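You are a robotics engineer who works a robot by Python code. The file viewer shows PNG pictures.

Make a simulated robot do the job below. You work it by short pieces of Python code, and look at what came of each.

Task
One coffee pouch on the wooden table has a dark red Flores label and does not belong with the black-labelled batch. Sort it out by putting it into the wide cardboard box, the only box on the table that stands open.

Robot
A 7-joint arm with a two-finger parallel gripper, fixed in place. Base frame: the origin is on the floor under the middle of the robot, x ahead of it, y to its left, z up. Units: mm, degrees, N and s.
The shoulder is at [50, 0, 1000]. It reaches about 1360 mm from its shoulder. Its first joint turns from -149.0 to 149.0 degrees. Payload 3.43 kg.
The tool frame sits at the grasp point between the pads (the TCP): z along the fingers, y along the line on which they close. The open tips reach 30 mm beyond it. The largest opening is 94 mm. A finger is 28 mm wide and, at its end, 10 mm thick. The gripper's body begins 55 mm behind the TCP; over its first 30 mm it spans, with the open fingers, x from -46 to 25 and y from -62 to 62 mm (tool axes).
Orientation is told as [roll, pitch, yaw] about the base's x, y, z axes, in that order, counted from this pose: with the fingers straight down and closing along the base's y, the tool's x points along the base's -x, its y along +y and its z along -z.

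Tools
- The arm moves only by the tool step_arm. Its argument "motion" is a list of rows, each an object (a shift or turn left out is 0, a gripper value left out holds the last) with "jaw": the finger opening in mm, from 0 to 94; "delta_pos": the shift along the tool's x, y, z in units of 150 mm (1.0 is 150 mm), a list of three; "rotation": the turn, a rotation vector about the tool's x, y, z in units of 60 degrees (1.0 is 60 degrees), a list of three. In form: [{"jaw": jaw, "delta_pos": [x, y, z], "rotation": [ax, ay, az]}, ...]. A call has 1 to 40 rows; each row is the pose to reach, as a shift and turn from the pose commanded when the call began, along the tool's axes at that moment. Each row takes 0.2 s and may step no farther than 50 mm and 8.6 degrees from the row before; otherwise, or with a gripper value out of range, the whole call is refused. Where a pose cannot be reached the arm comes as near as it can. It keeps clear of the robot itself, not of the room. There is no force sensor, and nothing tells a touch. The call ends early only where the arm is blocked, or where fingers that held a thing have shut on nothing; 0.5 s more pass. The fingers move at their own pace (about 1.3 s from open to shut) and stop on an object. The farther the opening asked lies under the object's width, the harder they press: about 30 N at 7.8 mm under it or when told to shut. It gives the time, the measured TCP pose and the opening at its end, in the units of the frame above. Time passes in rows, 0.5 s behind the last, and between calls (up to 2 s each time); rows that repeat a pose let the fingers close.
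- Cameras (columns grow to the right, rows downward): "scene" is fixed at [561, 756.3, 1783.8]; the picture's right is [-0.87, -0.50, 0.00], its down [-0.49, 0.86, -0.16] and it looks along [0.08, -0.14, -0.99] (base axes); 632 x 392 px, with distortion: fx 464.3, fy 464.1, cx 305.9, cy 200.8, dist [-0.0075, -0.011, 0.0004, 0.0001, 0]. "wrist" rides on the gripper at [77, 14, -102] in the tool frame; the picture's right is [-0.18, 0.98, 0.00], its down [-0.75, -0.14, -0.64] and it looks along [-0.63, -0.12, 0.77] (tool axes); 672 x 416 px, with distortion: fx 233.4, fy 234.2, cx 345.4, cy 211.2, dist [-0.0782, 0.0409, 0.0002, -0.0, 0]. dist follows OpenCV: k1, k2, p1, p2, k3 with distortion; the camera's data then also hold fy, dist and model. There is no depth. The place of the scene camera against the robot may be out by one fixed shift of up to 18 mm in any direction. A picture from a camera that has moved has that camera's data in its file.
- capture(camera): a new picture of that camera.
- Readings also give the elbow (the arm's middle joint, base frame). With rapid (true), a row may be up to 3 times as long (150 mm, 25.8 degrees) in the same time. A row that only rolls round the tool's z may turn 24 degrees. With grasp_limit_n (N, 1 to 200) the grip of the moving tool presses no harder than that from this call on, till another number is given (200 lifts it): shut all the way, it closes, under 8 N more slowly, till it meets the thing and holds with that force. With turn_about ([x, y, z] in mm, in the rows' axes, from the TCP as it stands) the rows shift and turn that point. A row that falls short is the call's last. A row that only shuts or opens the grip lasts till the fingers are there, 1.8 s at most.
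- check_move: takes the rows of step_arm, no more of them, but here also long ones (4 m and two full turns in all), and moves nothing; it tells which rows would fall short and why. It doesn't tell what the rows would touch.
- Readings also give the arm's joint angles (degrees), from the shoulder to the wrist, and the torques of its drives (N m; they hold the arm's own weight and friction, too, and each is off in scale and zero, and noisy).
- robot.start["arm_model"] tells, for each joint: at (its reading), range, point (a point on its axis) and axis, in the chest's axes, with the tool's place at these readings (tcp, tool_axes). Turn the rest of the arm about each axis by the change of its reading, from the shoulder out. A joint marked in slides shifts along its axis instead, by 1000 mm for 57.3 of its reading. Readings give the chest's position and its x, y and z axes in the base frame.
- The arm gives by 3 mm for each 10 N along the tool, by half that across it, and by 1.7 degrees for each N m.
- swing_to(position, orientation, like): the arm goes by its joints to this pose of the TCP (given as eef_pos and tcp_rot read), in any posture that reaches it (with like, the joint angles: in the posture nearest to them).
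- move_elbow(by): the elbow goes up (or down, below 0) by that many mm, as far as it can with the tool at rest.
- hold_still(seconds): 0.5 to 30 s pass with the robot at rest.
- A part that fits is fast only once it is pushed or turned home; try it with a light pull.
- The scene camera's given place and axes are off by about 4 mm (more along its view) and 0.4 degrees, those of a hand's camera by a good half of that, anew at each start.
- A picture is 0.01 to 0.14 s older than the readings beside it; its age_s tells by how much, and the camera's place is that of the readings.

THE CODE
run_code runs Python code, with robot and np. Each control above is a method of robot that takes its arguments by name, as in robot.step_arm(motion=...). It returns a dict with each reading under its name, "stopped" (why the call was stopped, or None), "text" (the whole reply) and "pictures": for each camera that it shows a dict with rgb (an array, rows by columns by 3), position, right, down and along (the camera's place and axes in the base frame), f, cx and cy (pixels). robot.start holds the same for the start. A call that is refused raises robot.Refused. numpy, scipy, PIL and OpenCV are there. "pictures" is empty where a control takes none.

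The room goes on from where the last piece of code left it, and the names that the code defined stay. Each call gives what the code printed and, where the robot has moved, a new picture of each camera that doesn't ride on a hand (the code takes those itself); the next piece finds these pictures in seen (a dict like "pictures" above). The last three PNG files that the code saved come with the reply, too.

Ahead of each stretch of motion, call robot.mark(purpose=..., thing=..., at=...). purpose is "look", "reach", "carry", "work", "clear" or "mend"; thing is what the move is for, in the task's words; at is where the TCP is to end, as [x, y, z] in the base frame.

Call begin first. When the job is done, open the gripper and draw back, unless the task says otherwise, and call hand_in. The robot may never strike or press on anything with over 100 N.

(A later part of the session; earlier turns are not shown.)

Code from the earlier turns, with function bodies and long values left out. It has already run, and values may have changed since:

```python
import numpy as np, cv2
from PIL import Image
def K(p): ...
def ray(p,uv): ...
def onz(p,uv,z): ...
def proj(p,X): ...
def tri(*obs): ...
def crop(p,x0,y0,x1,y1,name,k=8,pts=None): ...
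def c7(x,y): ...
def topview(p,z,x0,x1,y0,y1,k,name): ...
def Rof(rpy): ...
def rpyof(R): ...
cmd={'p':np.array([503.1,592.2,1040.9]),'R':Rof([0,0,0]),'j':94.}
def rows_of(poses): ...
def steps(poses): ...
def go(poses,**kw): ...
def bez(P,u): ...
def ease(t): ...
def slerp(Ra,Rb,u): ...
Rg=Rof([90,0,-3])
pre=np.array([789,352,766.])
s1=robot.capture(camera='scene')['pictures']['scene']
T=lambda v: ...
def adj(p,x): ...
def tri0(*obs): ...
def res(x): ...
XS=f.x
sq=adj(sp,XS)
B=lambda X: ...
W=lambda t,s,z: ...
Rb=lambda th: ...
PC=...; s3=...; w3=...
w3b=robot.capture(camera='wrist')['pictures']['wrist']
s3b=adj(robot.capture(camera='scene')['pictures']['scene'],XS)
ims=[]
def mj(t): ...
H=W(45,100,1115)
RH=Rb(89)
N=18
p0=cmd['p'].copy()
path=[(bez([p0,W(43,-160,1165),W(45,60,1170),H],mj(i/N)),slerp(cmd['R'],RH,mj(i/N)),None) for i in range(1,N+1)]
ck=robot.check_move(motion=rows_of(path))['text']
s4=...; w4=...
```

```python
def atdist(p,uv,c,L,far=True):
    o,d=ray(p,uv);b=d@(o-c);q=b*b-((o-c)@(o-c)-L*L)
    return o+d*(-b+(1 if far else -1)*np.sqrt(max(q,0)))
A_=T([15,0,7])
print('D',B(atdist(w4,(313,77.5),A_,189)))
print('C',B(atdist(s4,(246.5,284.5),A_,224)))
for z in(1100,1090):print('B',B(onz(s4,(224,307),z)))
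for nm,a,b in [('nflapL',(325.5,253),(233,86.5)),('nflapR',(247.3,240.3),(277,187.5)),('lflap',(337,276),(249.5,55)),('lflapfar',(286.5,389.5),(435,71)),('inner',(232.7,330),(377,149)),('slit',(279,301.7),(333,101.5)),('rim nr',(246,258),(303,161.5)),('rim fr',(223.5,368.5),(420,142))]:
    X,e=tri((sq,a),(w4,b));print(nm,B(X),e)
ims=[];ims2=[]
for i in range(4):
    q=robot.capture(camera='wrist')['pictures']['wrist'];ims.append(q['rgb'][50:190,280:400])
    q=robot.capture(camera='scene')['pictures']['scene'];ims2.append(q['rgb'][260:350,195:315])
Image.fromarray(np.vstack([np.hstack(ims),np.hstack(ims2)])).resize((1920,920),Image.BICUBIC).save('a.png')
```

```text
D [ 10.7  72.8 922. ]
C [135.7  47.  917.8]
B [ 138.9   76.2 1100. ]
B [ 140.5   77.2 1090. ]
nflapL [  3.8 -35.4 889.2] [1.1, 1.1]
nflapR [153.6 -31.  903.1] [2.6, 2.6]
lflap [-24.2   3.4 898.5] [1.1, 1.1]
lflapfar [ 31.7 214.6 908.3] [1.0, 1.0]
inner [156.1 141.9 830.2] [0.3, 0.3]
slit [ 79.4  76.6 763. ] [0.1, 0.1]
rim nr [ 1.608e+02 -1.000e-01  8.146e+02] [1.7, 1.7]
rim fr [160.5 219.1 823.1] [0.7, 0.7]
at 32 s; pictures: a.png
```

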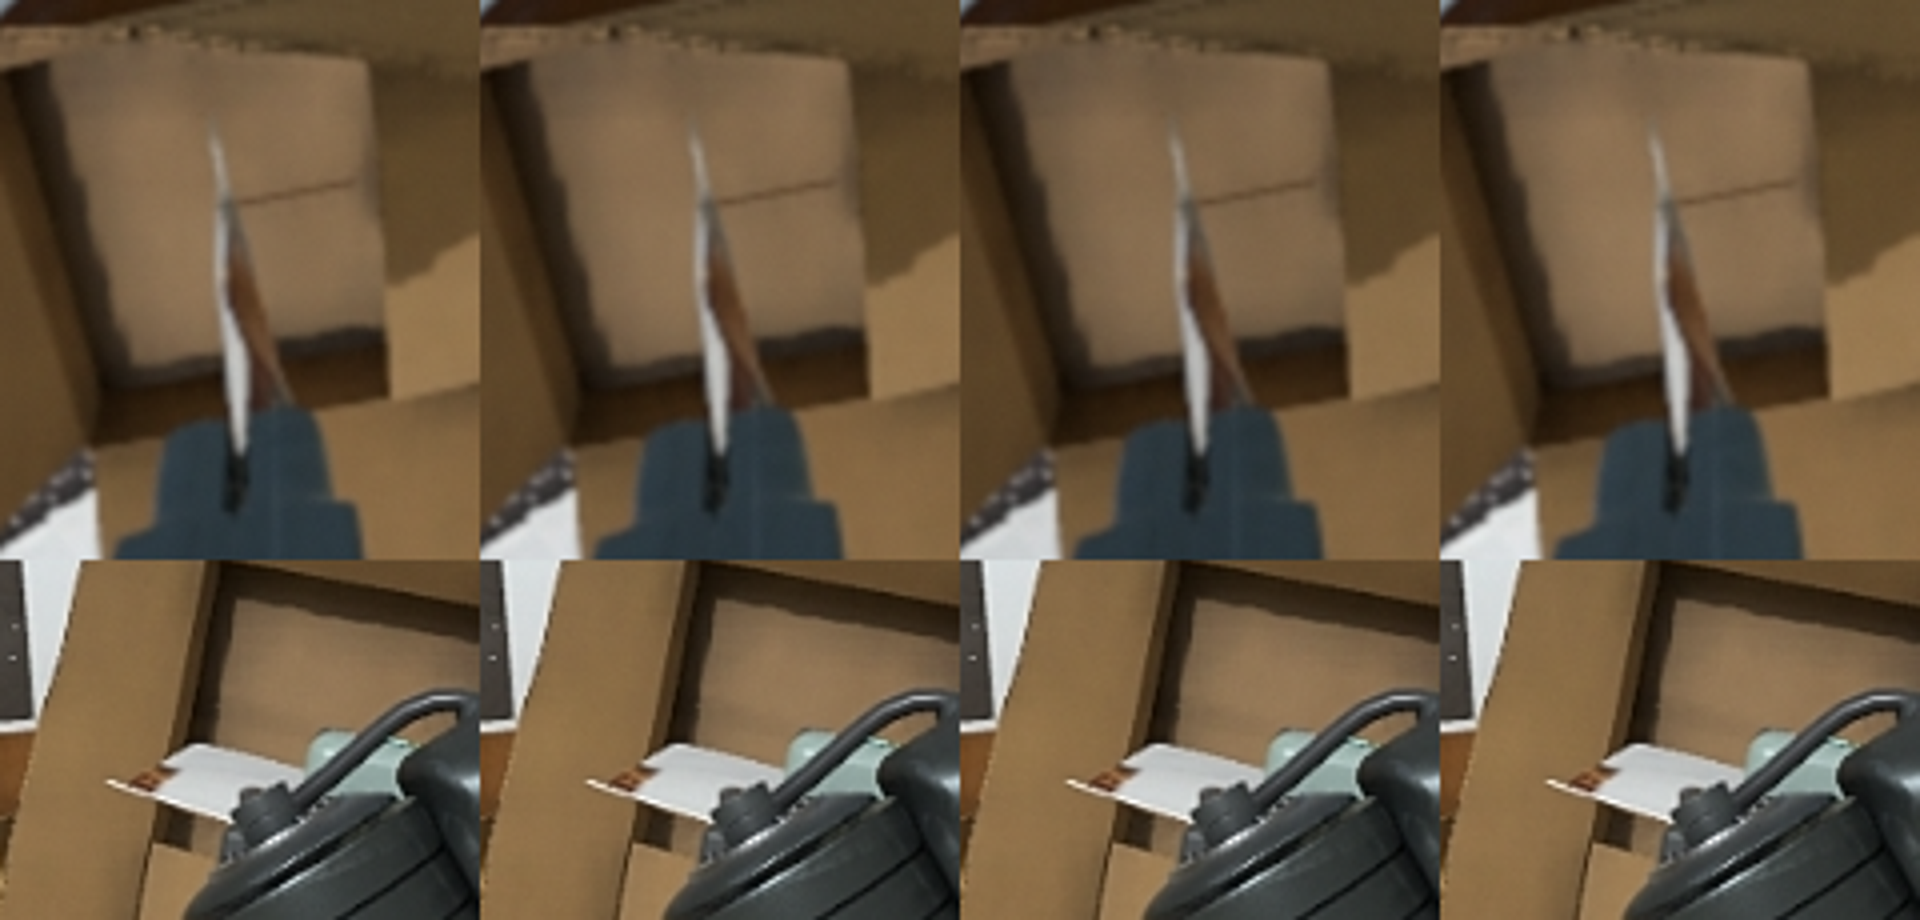

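```python
from scipy.interpolate import PchipInterpolator, CubicSpline
print('D',B(atdist(w4,(333,78),A_,189)),'C',B(atdist(s4,(243,306),A_,224)))
keys=np.array([[45,100,1115,89],[48,108,1035,89],[49,115,990,90],[48,98,962,91],[46,62,938,91],[44,46,895,85],[42,48,845,73]],float)
d=np.r_[0,np.cumsum(np.linalg.norm(np.diff(keys[:,:3],axis=0),axis=1))];cs=CubicSpline(d/d[-1],keys,bc_type='natural')
N=26;tt=np.linspace(0,1,N+1);v=np.minimum(1,np.minimum(tt,1-tt)/0.2);v=ease(v);u=np.r_[0,np.cumsum((v[1:]+v[:-1])/2)];u/=u[-1]
Q=cs(u[1:]);print(Q.round(0).tolist())
path=[(W(*q[:3]),Rb(q[3]),None) for q in Q]
print(steps(path))
ck=robot.check_move(motion=rows_of(path))['text'];print(ck)
if 'every row' in ck:
    robot.mark(purpose='carry',thing='Flores coffee pouch into the open cardboard box',at=path[-1][0].tolist())
    r=go(path)
    w5=robot.capture(camera='wrist')['pictures']['wrist']; s5=adj(robot.capture(camera='scene')['pictures']['scene'],XS)
    crop(s5,180,200,380,392,'a.png',k=6)
    Image.fromarray(w5['rgb']).resize((1344,832),Image.LANCZOS).save('wrist.png')
```

```text
D [ 16.   94.7 919.6] C [135.4  86.2 910.8]
[[45.0, 100.0, 1114.0, 89.0], [45.0, 100.0, 1111.0, 89.0], [45.0, 100.0, 1105.0, 89.0], [46.0, 101.0, 1094.0, 89.0], [46.0, 101.0, 1081.0, 89.0], [47.0, 102.0, 1067.0, 89.0], [47.0, 104.0, 1052.0, 89.0], [48.0, 107.0, 1038.0, 89.0], [48.0, 111.0, 1024.0, 89.0], [49.0, 115.0, 1009.0, 89.0], [49.0, 116.0, 995.0, 90.0], [49.0, 113.0, 982.0, 90.0], [48.0, 105.0, 969.0, 91.0], [48.0, 94.0, 959.0, 91.0], [47.0, 82.0, 951.0, 91.0], [46.0, 69.0, 944.0, 91.0], [46.0, 59.0, 935.0, 91.0], [45.0, 52.0, 923.0, 89.0], [45.0, 48.0, 908.0, 87.0], [44.0, 46.0, 894.0, 85.0], [43.0, 45.0, 879.0, 82.0], [43.0, 46.0, 866.0, 78.0], [42.0, 47.0, 855.0, 76.0], [42.0, 48.0, 849.0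, 74.0], [42.0, 48.0, 846.0, 73.0], [42.0, 48.0, 845.0, 73.0]]
(np.float64(15.027864215884943), np.float64(3.2288958044825367))
every row is in reach
t: 37.1
eef_pos: [566.7, 789.6, 845.3]
tcp_rot: [16.8, 0.0, 20.0]
grip_width: 1.5
joint angles: [-53.8, 92.3, 11.8, 11.8, 14.2, -83.0, 33.3]
joint torques: [-3.74, 28.68, 3.4, 3.25, 0.29, 0.04, -0.07]
elbow: [527.8, 654.3, 1035.0]
joints allow a turn about the tool's z of: [130.0, -200.0]
chest position: [-0.8, 0.2, 999.7]
chest axes: [[1.0, 0.0, 0.0], [0.0, 1.0, 0.0], [0.0, 0.0, 1.0]]
at 38 s; pictures: scene, a.png, wrist.png
```

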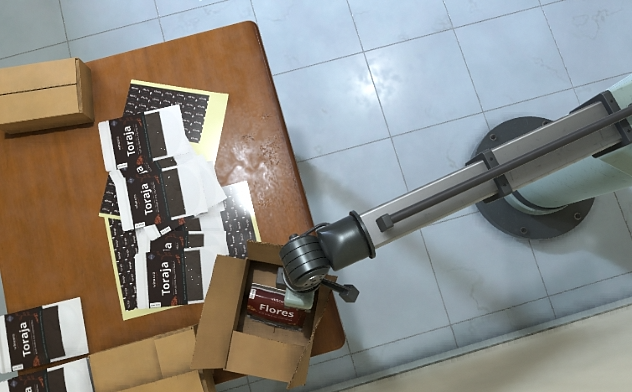

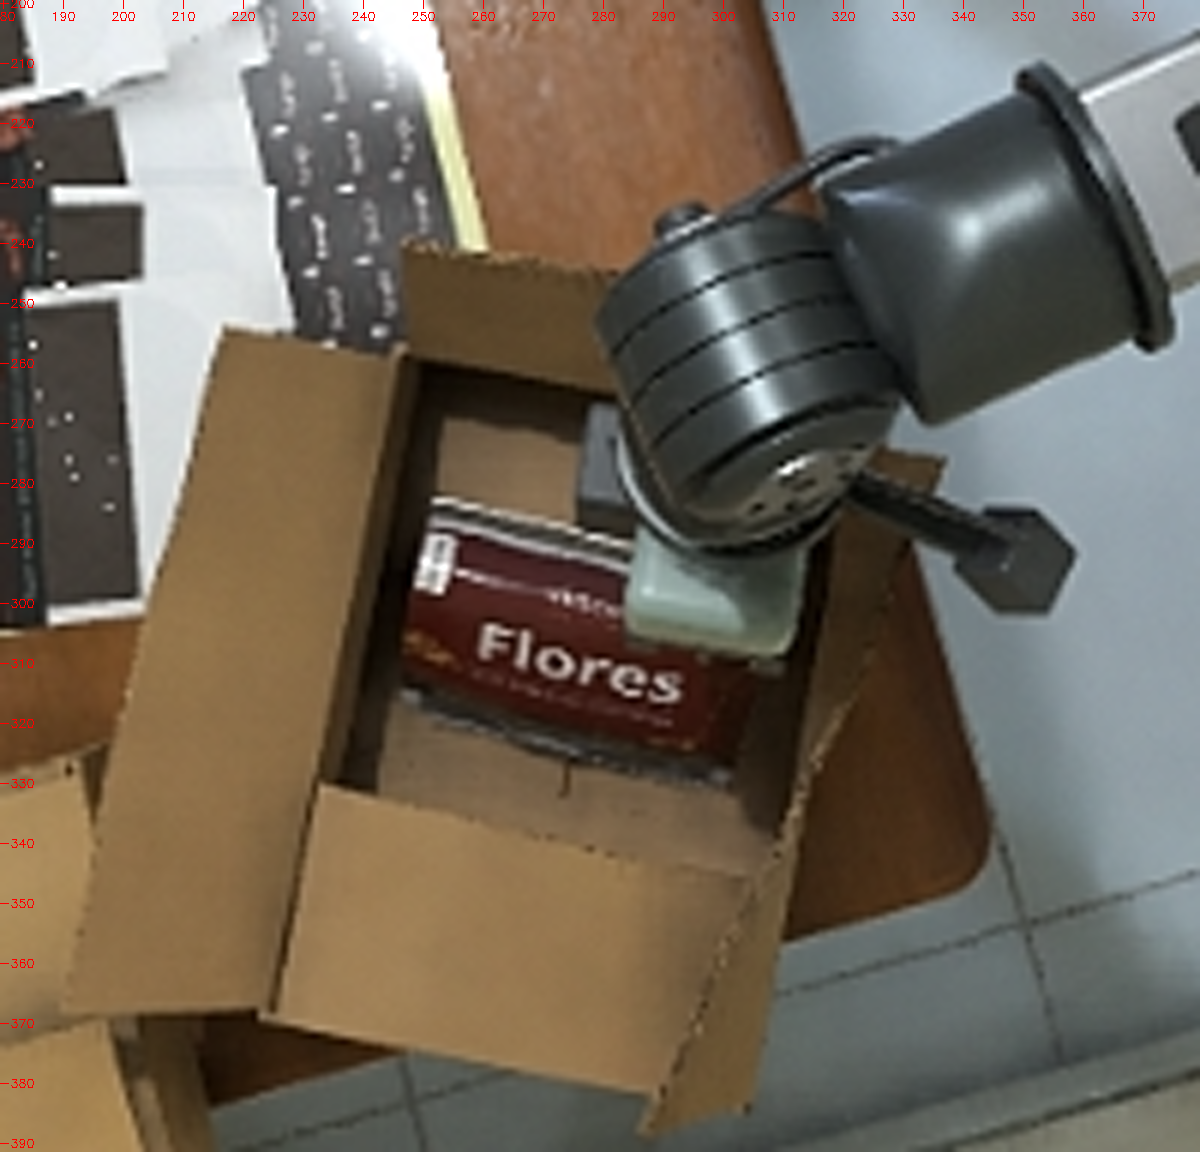

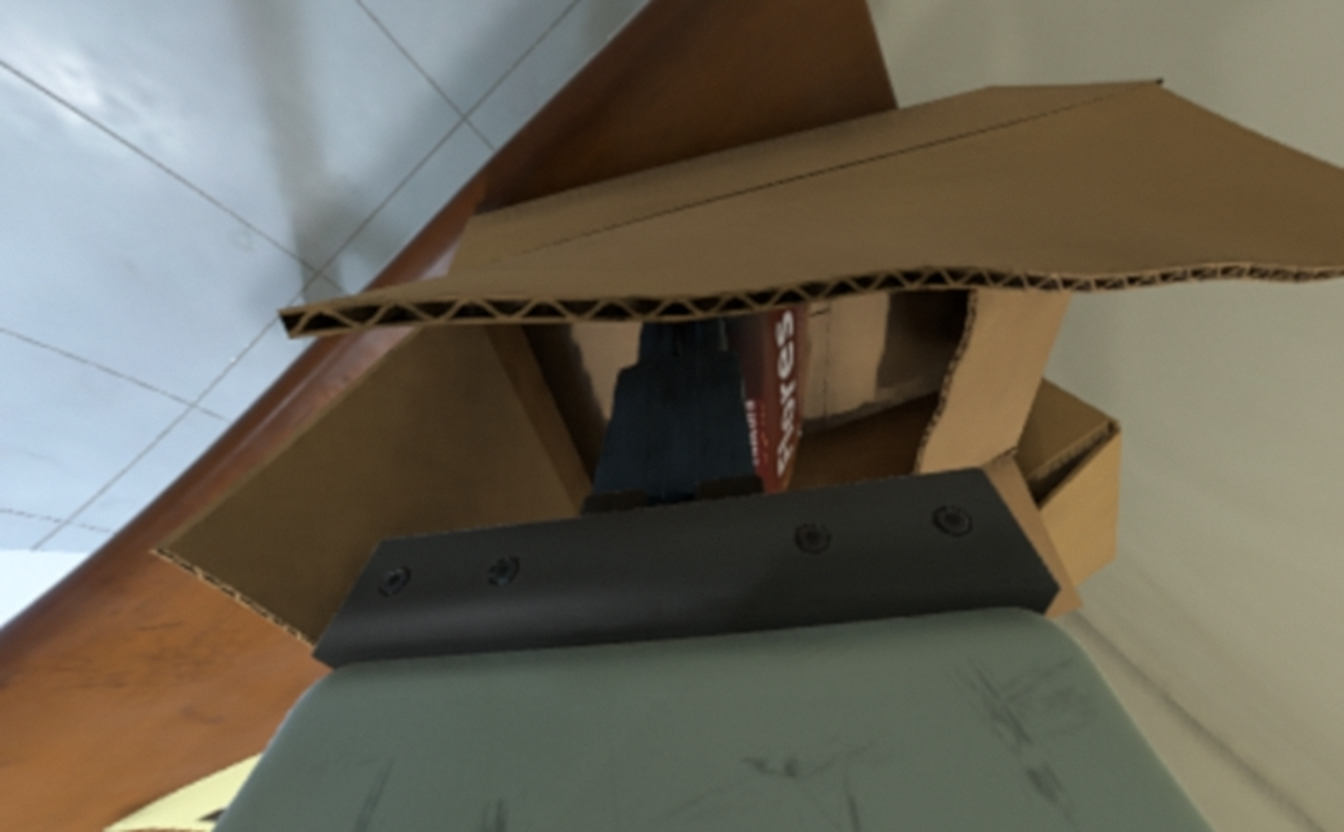

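```python
def avg(cam,n=4):
    ps=[robot.capture(camera=cam)['pictures'][cam] for i in range(n)];q=dict(ps[-1])
    q['rgb']=(255*(np.mean([p['rgb'] for p in ps],0)/255)**0.65).astype(np.uint8);return q
w5=avg('wrist');s5=adj(avg('scene'),XS)
crop(s5,228,255,328,355,'a.png',k=12)
crop(w5,240,130,500,270,'b.png',k=6)
for uv,z in [((251.5,282),835),((246,315.5),765),((246,315.5),785),((301,330),765),((274,326.5),765)]:print(B(onz(s5,uv,z)))
```

```text
[137.   43.7 835. ]
[143.  116.8 765. ]
[140.7 114.8 785. ]
[ 22.8 125.9 765. ]
[ 80.3 128.8 765. ]
at 38 s; pictures: a.png, b.png
```

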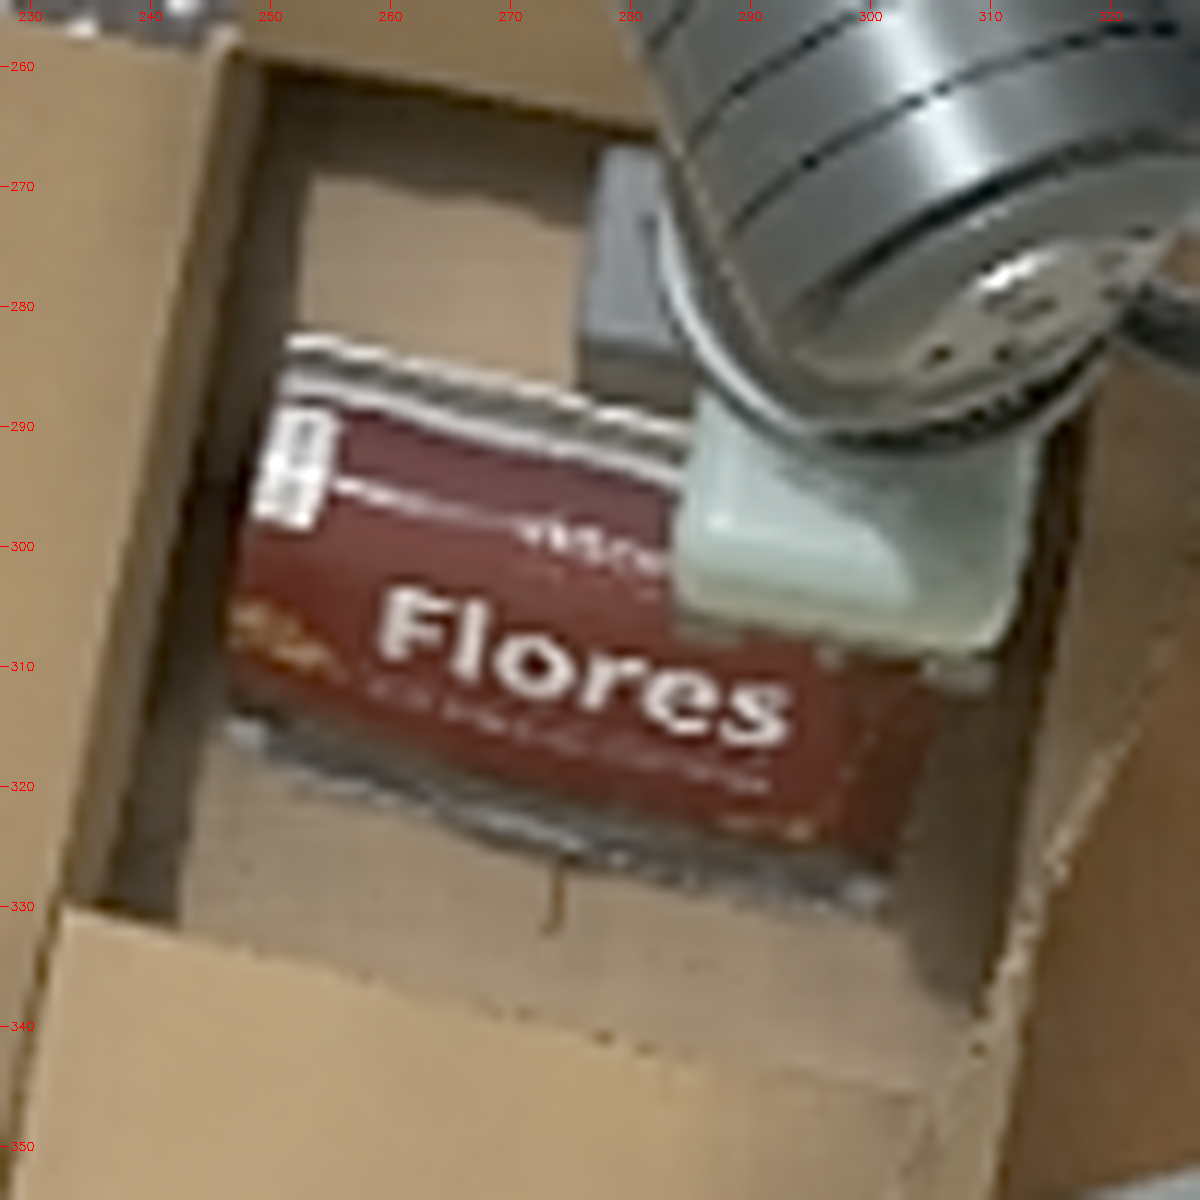

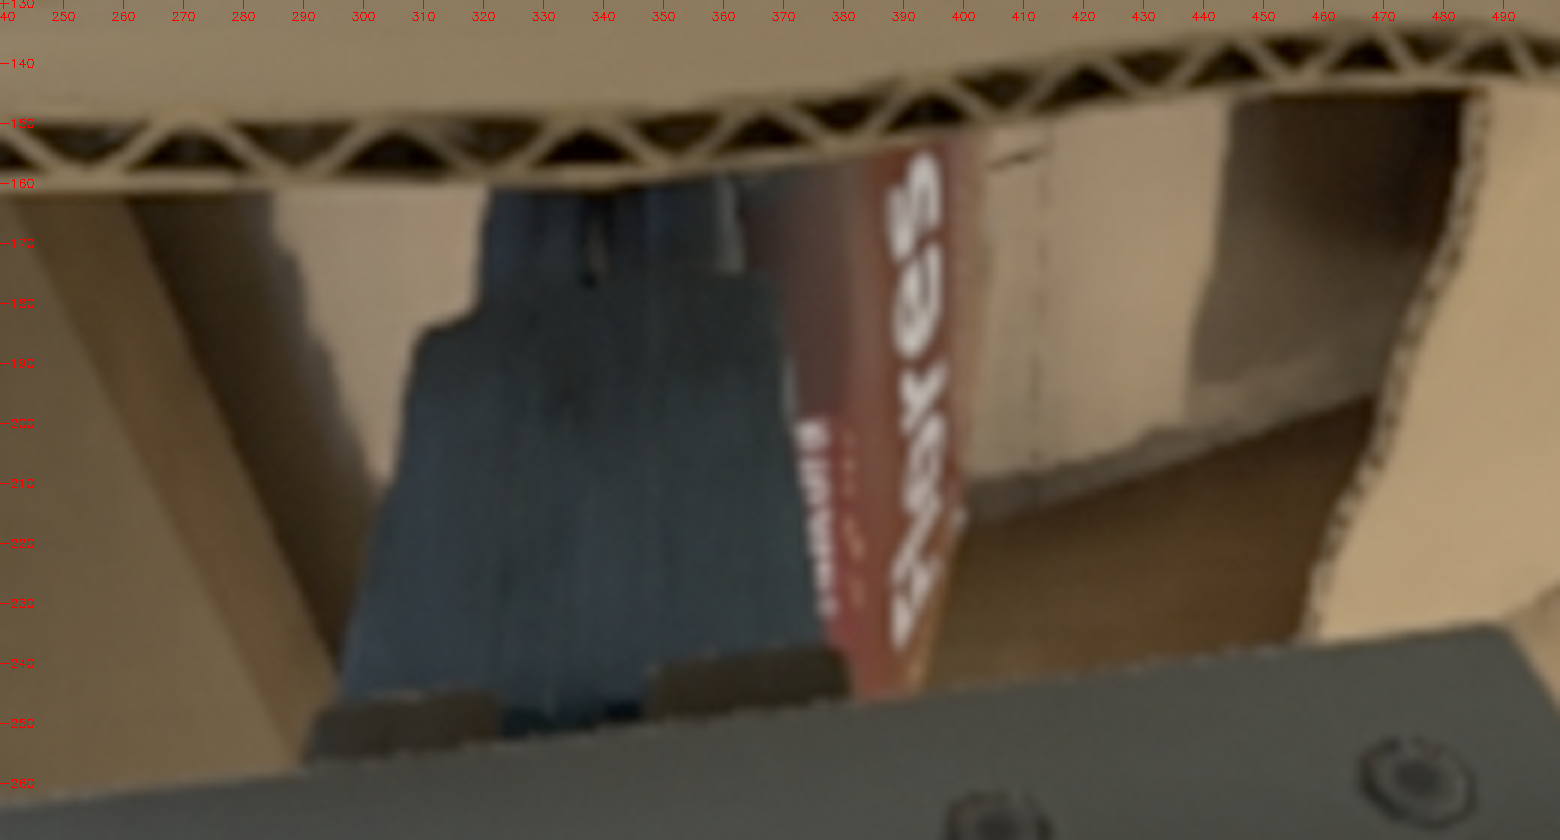

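```python
for nm,a,b in [('s',(291,314),(392.5,160.5)),('e',(284.5,313),(392.5,178)),('o',(272,310),(392.5,208)),('F',(261,306.5),(391,231)),('logo l',(271,298.5),(377,232)),('C',(246.5,315.7),(400,215)),('slit b',(273.5,332.3),(412,155))]:
    X,e=tri((s5,a),(w5,b));print(nm,B(X),e)
print(B(onz(w5,(412,208),755)),B(onz(w5,(413,160),755)),B(onz(w5,(468,195),755)),B(onz(w5,(405,217),755)))
```

```text
s [ 48.9  93.1 808.6] [0.5, 0.5]
e [ 62.6  92.6 809.3] [1.3, 1.3]
o [ 88.7  90.4 812.2] [1.9, 1.9]
F [111.7  87.  814.1] [2.2, 2.2]
logo l [ 93.3  68.6 827.4] [0.6, 0.6]
C [141.7 115.9 769.2] [0.8, 0.8]
slit b [ 80.9 140.3 754.6] [2.2, 2.2]
[151.6 137.8 755. ] [ 87.9 139.3 755. ] [163.1 218.1 755. ] [162.  128.3 755. ]
at 38 s; pictures: none, as the robot has not moved
```

```python
import time
nx,nz=5,8
rest=np.array([[15-30*i,0,7+190/(nz-1)*j] for j in range(nz) for i in range(nx)])/1000
ix=lambda i,j:j*nx+i
tris=[]
for j in range(nz-1):
    for i in range(nx-1):
        a,b,c_,d_=ix(i,j),ix(i+1,j),ix(i,j+1),ix(i+1,j+1)
        tris+=[(a,b,c_),(b,d_,c_)]
ed={}
for t in tris:
    for k in range(3): ed.setdefault(tuple(sorted((t[k],t[(k+1)%3]))),[]).append(t[(k+2)%3])
n=len(rest);Dm=np.zeros((len(ed),n));Qb=np.zeros((n,n))
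cot=lambda a,b:a@b/np.linalg.norm(np.cross(a,b))
for k,((a,b),op) in enumerate(ed.items()):
    Dm[k,a]=1;Dm[k,b]=-1
    if len(op)==2:
        x0,x1,x2,x3=rest[[a,b]+op];e0,e1,e2,e3,e4=x1-x0,x2-x0,x3-x0,x2-x1,x3-x1
        c01,c02,c03,c04=cot(e0,e1),cot(e0,e2),cot(-e0,e3),cot(-e0,e4)
        Kk=np.array([c03+c04,c01+c02,-c01-c03,-c02-c04]);Ar=(np.linalg.norm(np.cross(e0,e1))+np.linalg.norm(np.cross(e0,e2)))/2
        Qb[np.ix_([a,b]+op,[a,b]+op)]+=np.outer(Kk,Kk)/Ar
L0=np.linalg.norm(Dm@rest,axis=1);pin=[ix(0,0),ix(1,0),ix(0,1)]
def place(q): return q[:3]/1000+rest@Rof([90-q[3],0,0]).T
def sim(Qs,Lb,mu,X=None,dt=4e-4,held=True,damp=2.):
    Lb=np.array(Lb)/1000;mu=np.array(mu)[:,None];Bs=(9.81/(.12*.19)*Lb**3)[:,None,None]
    if X is None: X=np.repeat(place(Qs[0])[None],len(Lb),0)
    X=X.copy();V=np.zeros_like(X);out=[];ns=int(.2/dt)
    for qa,qb in zip(Qs,Qs[1:]):
        Pa,Pb=place(qa)[pin],place(qb)[pin]
        for k in range(ns):
            E=Dm@X;l=np.sqrt((E*E).sum(-1));F=-Dm.T@(E*(1.5e4*(1-L0/l))[...,None])-Bs*(Qb@(X+.002*V))
            V+=dt*(F*n-damp*V);V[...,2]-=9.81*dt
            Xn=X+dt*V
            for ax,lim,sg in((2,.757,1),(1,.004-np.maximum(0,X[...,2]-.818)*.45-1.*(X[...,2]>.9),1),(1,.216,-1)):
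                dv=np.maximum(0,sg*(lim-Xn[...,ax]))/dt
                if dv.any():
                    dv=np.minimum(dv,1);vn=V[...,ax]+sg*dv;V[...,ax]=0;vt=np.sqrt((V*V).sum(-1))+1e-12
                    V*=np.maximum(0,1-mu*dv/vt)[...,None];V[...,ax]=vn
            X+=dt*V
            if held: X[:,pin]=Pa+(Pb-Pa)*(k+1)/ns;V[:,pin]=(Pb-Pa)/.2
        out.append(X.copy())
    return np.array(out)
t0=time.time()
Ls=[30,40,50,60,75]
for th in(35,89):
    q=np.array([0,100,1200,th],float);q0=q.copy();q0[3]=35
    o=sim([q0,q0]+[q]*10,Ls,[.5]*5,damp=6)[-1]*1000-q[:3]
    for L,x in zip(Ls,o): print(th,L,'B',x[ix(4,0)].round(),'D',x[ix(0,nz-1)].round(),'C',x[ix(4,nz-1)].round())
print(time.time()-t0)
```

```text
35 30 B [ 77. -51. -37.] D [ -57.   68. -172.] C [  30.   -3. -215.]
35 40 B [ 81. -46. -37.] D [ -57.   68. -172.] C [  32.    0. -215.]
35 50 B [ 85. -41. -36.] D [ -56.   68. -172.] C [  36.    5. -214.]
35 60 B [ 89. -36. -35.] D [ -55.   70. -172.] C [  41.   11. -213.]
35 75 B [ 93. -28. -33.] D [ -50.   74. -171.] C [  50.   22. -210.]
89 30 B [ 76.  62. -31.] D [ -39.  -51. -185.] C [  51.   20. -215.]
89 40 B [ 95. -40. -20.] D [ -30.   31. -192.] C [  76.  -21. -209.]
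89 50 B [106.  -2. -13.] D [ -23.    1. -197.] C [  96.   -3. -203.]
89 60 B [106.  -2. -12.] D [ -23.    1. -197.] C [  97.   -2. -203.]
89 75 B [106.  -1. -12.] D [ -23.    1. -197.] C [  97.    0. -202.]
1.3180890083312988
at 38 s; pictures: none, as the robot has not moved
```

```python
Qb0=Qb.copy()
Qx=np.zeros((n,n))
for j in range(nz):
    for i in range(1,nx-1):
        id_=[ix(i-1,j),ix(i,j),ix(i+1,j)];k=np.array([1,-2,1])/.03**2;Qx[np.ix_(id_,id_)]+=np.outer(k,k)*.03*.027
Qb=Qb0+8*Qx
def spline(keys,N,ramp=.2):
    keys=np.array(keys,float);d=np.r_[0,np.cumsum(np.linalg.norm(np.diff(keys[:,:3],axis=0),axis=1))];cs=CubicSpline(d/d[-1],keys,bc_type='natural')
    tt=np.linspace(0,1,N+1);v=ease(np.minimum(1,np.minimum(tt,1-tt)/ramp));u=np.r_[0,np.cumsum((v[1:]+v[:-1])/2)];return cs(u/u[-1])
def draw(outs,labels,name):
    rowsi=[]
    for o in outs:
        tiles=[]
        for b in range(o.shape[1]):
            im=np.full((260,290,3),255,np.uint8);P=lambda s,z:(int(s+50),int(1005-z))
            cv2.polylines(im,[np.array([P(-35,895),P(0,818),P(0,755),P(220,755),P(220,820),P(142,825)])],False,(150,100,40),2)
            for f_ in list(range(0,len(o),3))+[len(o)-1]:
                last=f_==len(o)-1
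                for i in((0,4) if last else (2,)):
                    cv2.polylines(im,[np.array([P(*(o[f_,b,ix(i,j),1:]*1000)) for j in range(nz)])],False,(255,0,0) if last else (180,180,255-int(150*f_/len(o))),2 if last else 1)
            cv2.putText(im,labels[b],(150,15),0,.45,(0,0,0),1);tiles.append(im)
        rowsi.append(np.hstack(tiles))
    Image.fromarray(np.vstack(rowsi)).save(name)
Ls=[35,35,35,55,55,55];mus=[.3,.6,1.,.3,.6,1.];lab=[f'L{a} mu{b}' for a,b in zip(Ls,mus)]
q=np.array([0,100,1200,35.]);o=sim([q]*12,Ls,mus,damp=6)[-1]*1000-q[:3]
for x in o[[0,3]]: print('B',x[ix(4,0)].round(),'D',x[ix(0,nz-1)].round(),'C',x[ix(4,nz-1)].round())
Xh=sim([keys[0]]*10,Ls,mus,damp=6)[-1]
o1=sim([keys[0]]+list(Q)+[Q[-1]]*3,Ls,mus,Xh)
# force the curled-under state
Qf=spline([[45,100,1115,89],[45,60,1000,89],[45,60,965,89],[45,100,935,80],[44,90,880,73],[42,48,845,73]],24)
o2=sim(list(Qf)+[Qf[-1]]*3,Ls,mus,Xh)
o3=sim([Qf[-1]]*8,Ls,mus,o2[-1],held=False)
K2=[[42,48,845,73],[44,62,910,82],[47,100,958,88],[48,135,962,91],[48,128,951,93],[47,80,943,95],[45,30,925,96],[43,12,895,96],[42,20,853,92]]
Q2=spline(K2,32,.12)
o4=sim(list(Q2)+[Q2[-1]]*3,Ls,mus,o2[-1])
Q3=spline([K2[-1],[42,36,847,82],[42,52,845,73]],6)
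o5=sim(list(Q3)+[Q3[-1]]*2,Ls,mus,o4[-1])
o6=sim([Qf[-1]]*8,Ls,mus,o5[-1],held=False)
draw([o1,o2,o3,o4,o5,o6],lab,'a.png')
```

```text
B [ 95. -24. -33.] D [ -62.   51. -175.] C [  40.    1. -213.]
B [101. -11. -25.] D [ -52.   51. -177.] C [  58.   14. -208.]
at 38 s; pictures: a.png
```

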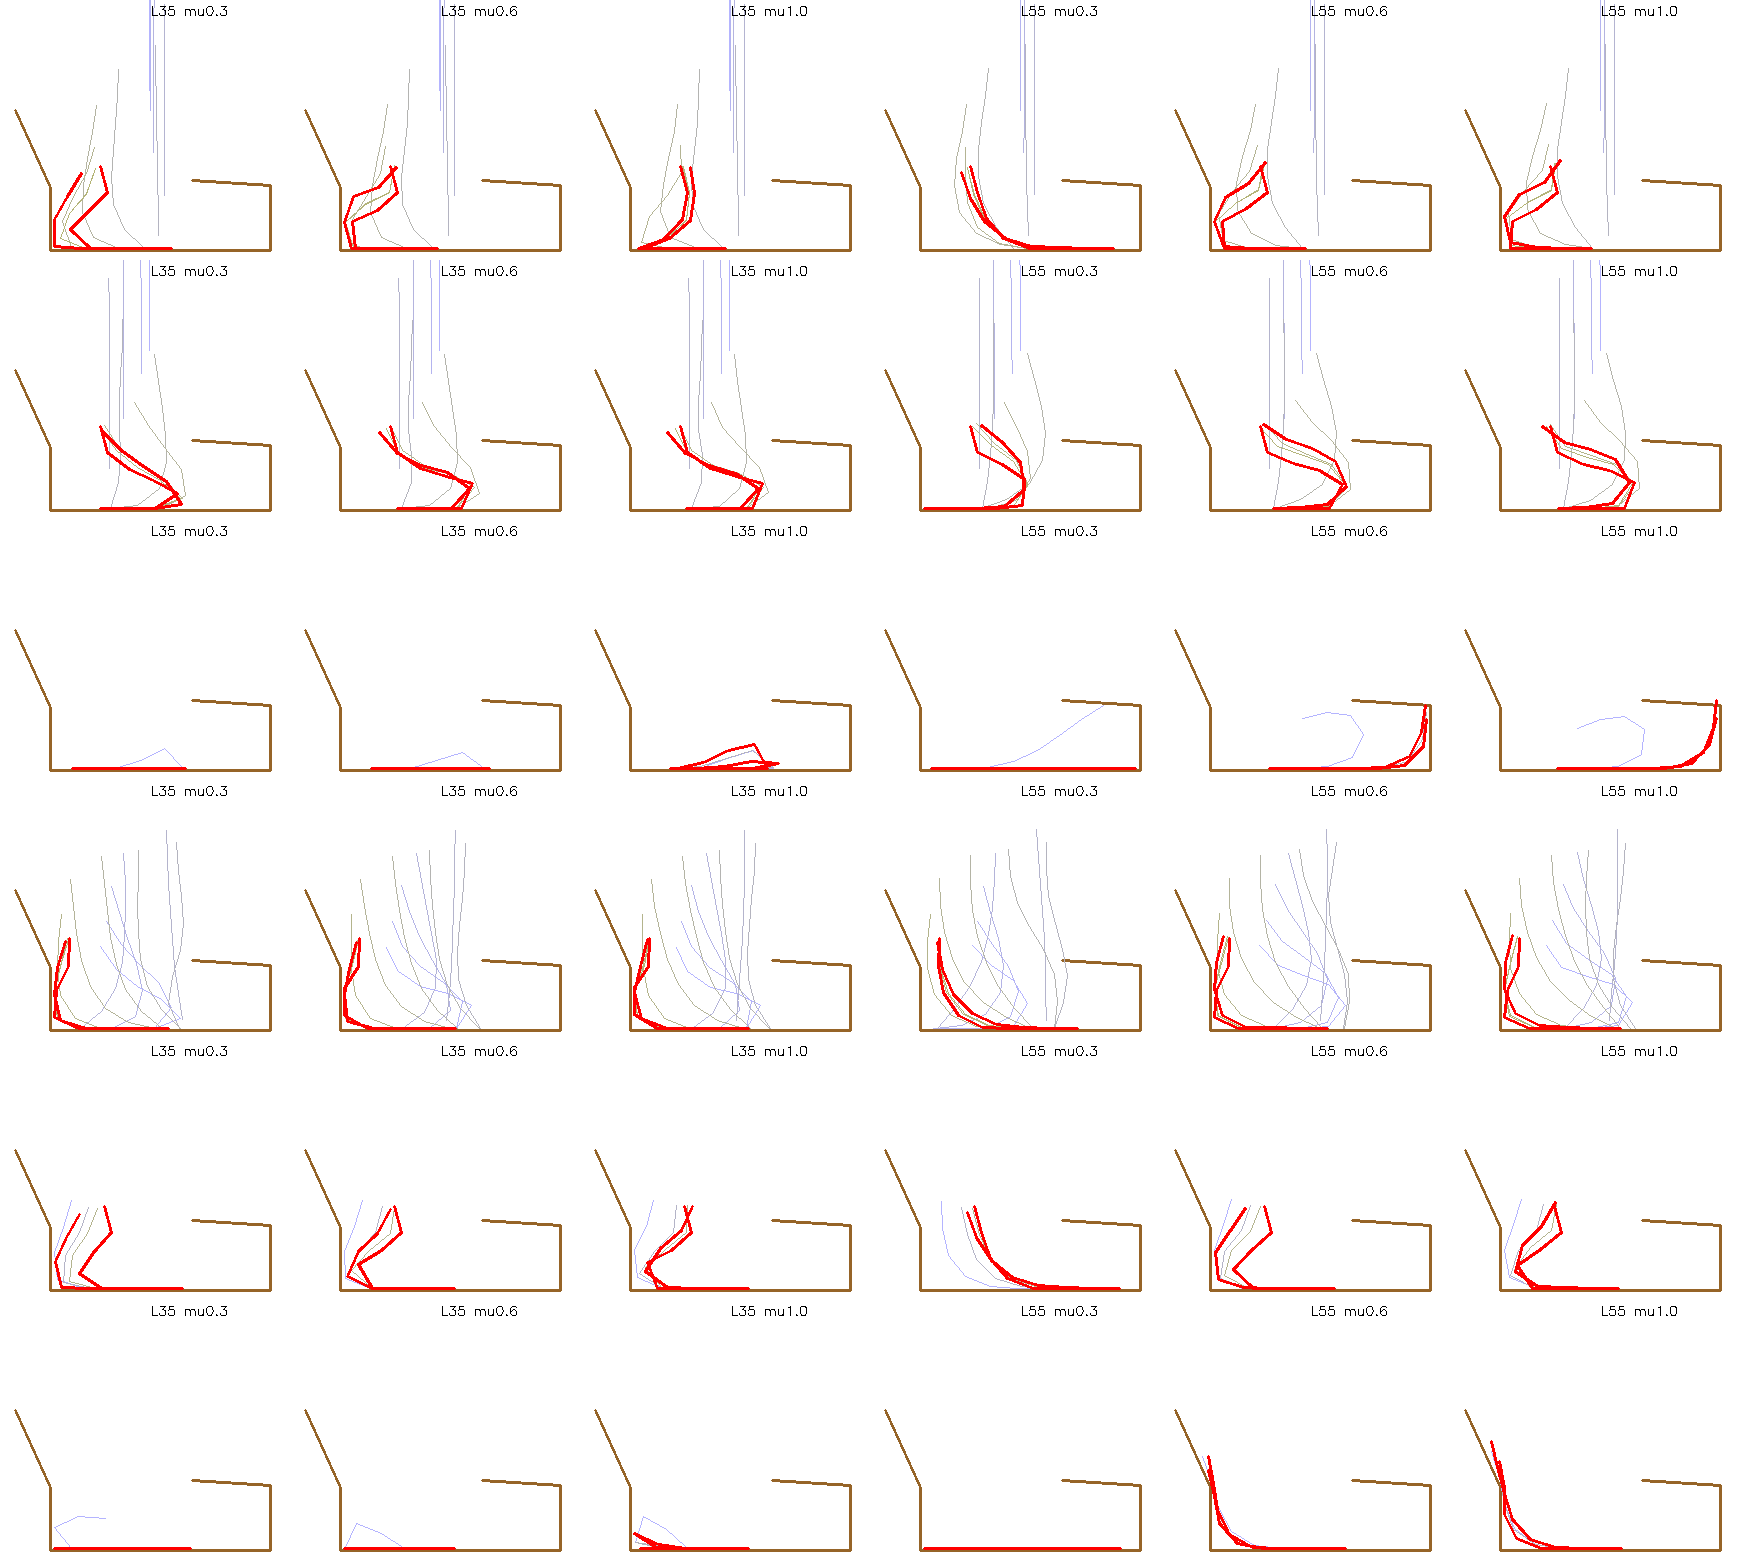

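```python
s1q=adj(s1,XS)
for uv,y in [((366,59.3),0),((374.5,55),0),((362.5,50),25),((362,49),14),((351,37),5)]:
    print('cam housing',(Rg.T@(onz(s1q,uv,766+y)-pre)).round())
for uv in [(338.5,294),(359,292),(344,302),(352,284)]: print(B(onz(s5,uv,955)))
print('optical',B(w5['position']))
Ls=[45,45,55,55,70,70];mus=[.6,1.]*3;lab=[f'L{a} mu{b}' for a,b in zip(Ls,mus)]
Xh=sim([keys[0]]*10,Ls,mus,damp=6)[-1]
o2=sim(list(Qf)+[Qf[-1]]*3,Ls,mus,Xh)
def at(X,w,l):
    G_=X.reshape(nz,nx,3)*1000;a=w/30;b=l/190*(nz-1);i=min(int(a),nx-2);j=min(int(b),nz-2);a-=i;b-=j
    return (G_[j,i]*(1-a)*(1-b)+G_[j,i+1]*a*(1-b)+G_[j+1,i]*(1-a)*b+G_[j+1,i+1]*a*b)[1:].round()
print('obs s(93,809) F(87,814) logo(69,827) B(44,835) fold 117/126')
for l_,X in zip(lab,o2[-1]): print(l_,at(X,25,62),at(X,88,62),at(X,72,36),at(X,120,0),(X[:,1].max()*1000).round(),at(X,60,190))
K2=[[42,48,845,73],[44,62,910,82],[47,100,962,86],[48,132,966,86],[48,128,950,90],[47,90,938,95],[45,45,915,96],[43,22,880,96],[42,26,840,96],[42,40,814,92]]
Q2=spline(K2,36,.12)
o4=sim(list(Q2)+[Q2[-1]]*3,Ls,mus,o2[-1])
Q3=spline([K2[-1],[42,55,812,85],[42,75,812,75]],6)
o5=sim(list(Q3)+[Q3[-1]]*2,Ls,mus,o4[-1])
o6=sim([Qf[-1]]*8,Ls,mus,o5[-1],held=False)
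K3=[[42,48,845,73],[44,62,910,82],[47,100,962,86],[48,132,966,86],[48,128,950,90],[47,90,938,90],[45,45,920,75],[43,40,895,55],[42,70,865,48],[42,110,830,45]]
Q4=spline(K3,36,.12)
o7=sim(list(Q4)+[Q4[-1]]*3,Ls,mus,o2[-1])
o8=sim([Qf[-1]]*8,Ls,mus,o7[-1],held=False)
draw([o2,o4,o5,o6,o7,o8],lab,'a.png')
```

```text
cam housing [  89.   -0. -103.]
cam housing [ 100.   -0. -123.]
cam housing [  74.   25. -106.]
cam housing [  70.   14. -113.]
cam housing [  31.    5. -129.]
[-29.2  33.7 955. ]
[-63.7  24.2 955. ]
[-40.8  45.5 955. ]
[-49.6  12.8 955. ]
optical [-34.3  30.7 948. ]
obs s(93,809) F(87,814) logo(69,827) B(44,835) fold 117/126
L45 mu0.6 [ 92. 799.] [ 97. 803.] [ 71. 812.] [ 45. 836.] 134.0 [ 63. 757.]
L45 mu1.0 [ 90. 798.] [ 90. 803.] [ 66. 811.] [ 37. 835.] 134.0 [ 64. 757.]
L55 mu0.6 [ 95. 802.] [104. 810.] [ 78. 817.] [ 54. 840.] 137.0 [ 64. 757.]
L55 mu1.0 [ 92. 802.] [ 96. 809.] [ 71. 815.] [ 42. 839.] 134.0 [ 65. 757.]
L70 mu0.6 [ 97. 805.] [109. 815.] [ 82. 822.] [ 59. 845.] 138.0 [ 64. 757.]
L70 mu1.0 [ 95. 804.] [101. 814.] [ 75. 820.] [ 47. 844.] 134.0 [ 64. 757.]
at 38 s; pictures: a.png
```

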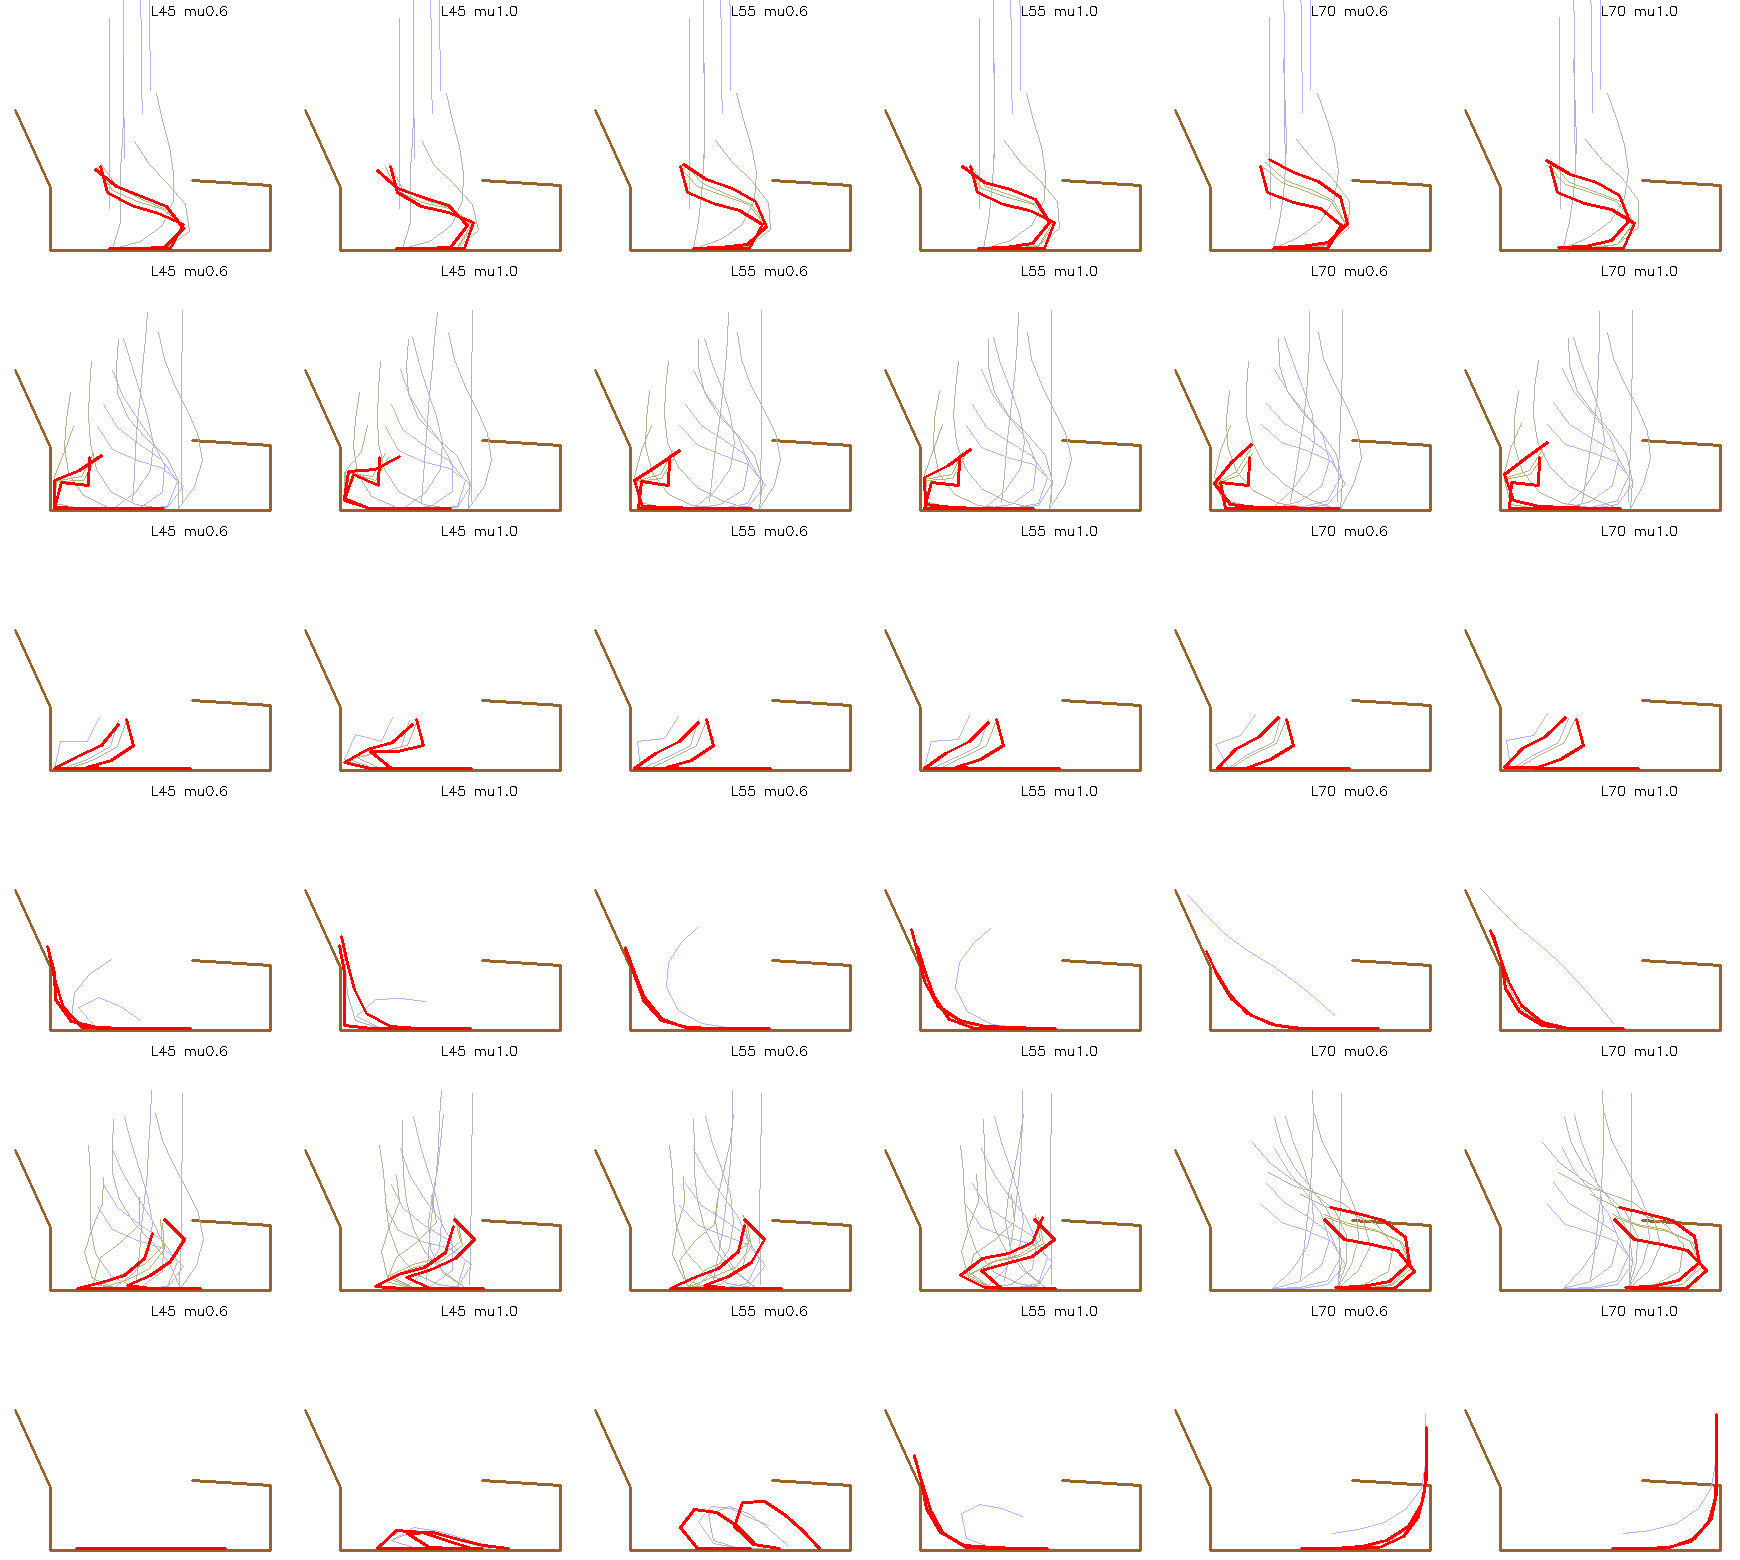

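```python
KA=[[42,48,845,73],[44,56,905,80],[46,72,962,88],[47,105,983,93],[48,143,980,96]]
QA=spline(KA,18,.3)
oA=sim(list(QA)+[QA[-1]]*8,Ls,mus,o2[-1])
KB=[KA[-1],[48,132,960,97],[47,85,944,99],[45,35,922,102],[44,20,890,104],[43,22,845,106],[42,24,803,106]]
QB=spline(KB,24,.2)
oB=sim(list(QB)+[QB[-1]]*2,Ls,mus,oA[-1])
oB2=sim([Qf[-1]]*8,Ls,mus,oB[-1],held=False)
KC=[KB[-1],[42,42,800,95],[42,62,800,82]]
QC=spline(KC,7,.3)
oC=sim(list(QC)+[QC[-1]]*2,Ls,mus,oB[-1])
oC2=sim([Qf[-1]]*8,Ls,mus,oC[-1],held=False)
draw([oA,oB,oB2,oC,oC2],lab,'a.png')
# clearance of the hand to the box
def boxpts(x0,x1,y0,y1,z0,z1,h=4):
    g=np.array(np.meshgrid(*[np.linspace(a,b,max(2,int((b-a)/h)+1)) for a,b in((x0,x1),(y0,y1),(z0,z1))])).reshape(3,-1).T
    return g[np.any(np.isclose(g,[x0,y0,z0])|np.isclose(g,[x1,y1,z1]),1)]
from scipy.spatial import cKDTree
def quad(a,b,c_,d_):
    u,v=np.meshgrid(np.linspace(0,1,70),np.linspace(0,1,40));u=u.reshape(-1,1);v=v.reshape(-1,1)
    return (np.array(a)*(1-u)+np.array(b)*u)*(1-v)+(np.array(c_)*(1-u)+np.array(d_)*u)*v
walls={'near':np.vstack([quad([0,2,755],[160,2,755],[0,2,818],[160,2,818]),quad([0,2,818],[160,2,818],[3,-33,897],[153,-32,897])]),
'left':np.vstack([quad([2,0,755],[2,220,755],[2,0,818],[2,220,818]),quad([2,0,818],[2,97,818],[-24,3,900],[-1,97,900]),quad([2,97,818],[2,220,818],[-1,97,900],[32,217,903])]),
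'flap':quad([0,142,826],[160,142,826],[0,220,820],[160,220,820])}
trees={k:cKDTree(v) for k,v in walls.items()}
def clear(Qs,jaw=3):
    h=jaw/2
    parts={'tips':boxpts(-14,14,-h-10,h+10,4,30),'fing':boxpts(-15,15,-h-17,h+17,-55,4),'body':boxpts(-46,25,-48,48,-110,-56),'cam':boxpts(66,104,-5,33,-135,-90),'brk':boxpts(30,68,0,20,-135,-110)}
    for k,P in parts.items():
        print(k,{w_:round(min(t.query(q[:3]+P@Rof([90-q[3],0,0]).T)[0].min() for q in Qs)) for w_,t in trees.items()})
for Z in(QA,QB,QC): clear(Z);print()
```

```text
tips {'near': 40, 'left': 26, 'flap': 73}
fing {'near': 34, 'left': 28, 'flap': 78}
body {'near': 12, 'left': 25, 'flap': 108}
cam {'near': 65, 'left': 30, 'flap': 147}
brk {'near': 72, 'left': 50, 'flap': 168}

tips {'near': 1, 'left': 26, 'flap': 95}
fing {'near': 3, 'left': 25, 'flap': 89}
body {'near': 13, 'left': 16, 'flap': 59}
cam {'near': 73, 'left': 10, 'flap': 86}
brk {'near': 85, 'left': 4, 'flap': 103}

tips {'near': 3, 'left': 26, 'flap': 74}
fing {'near': 3, 'left': 25, 'flap': 64}
body {'near': 13, 'left': 16, 'flap': 53}
cam {'near': 72, 'left': 9, 'flap': 86}
brk {'near': 78, 'left': 4, 'flap': 103}
at 38 s; pictures: a.png
```

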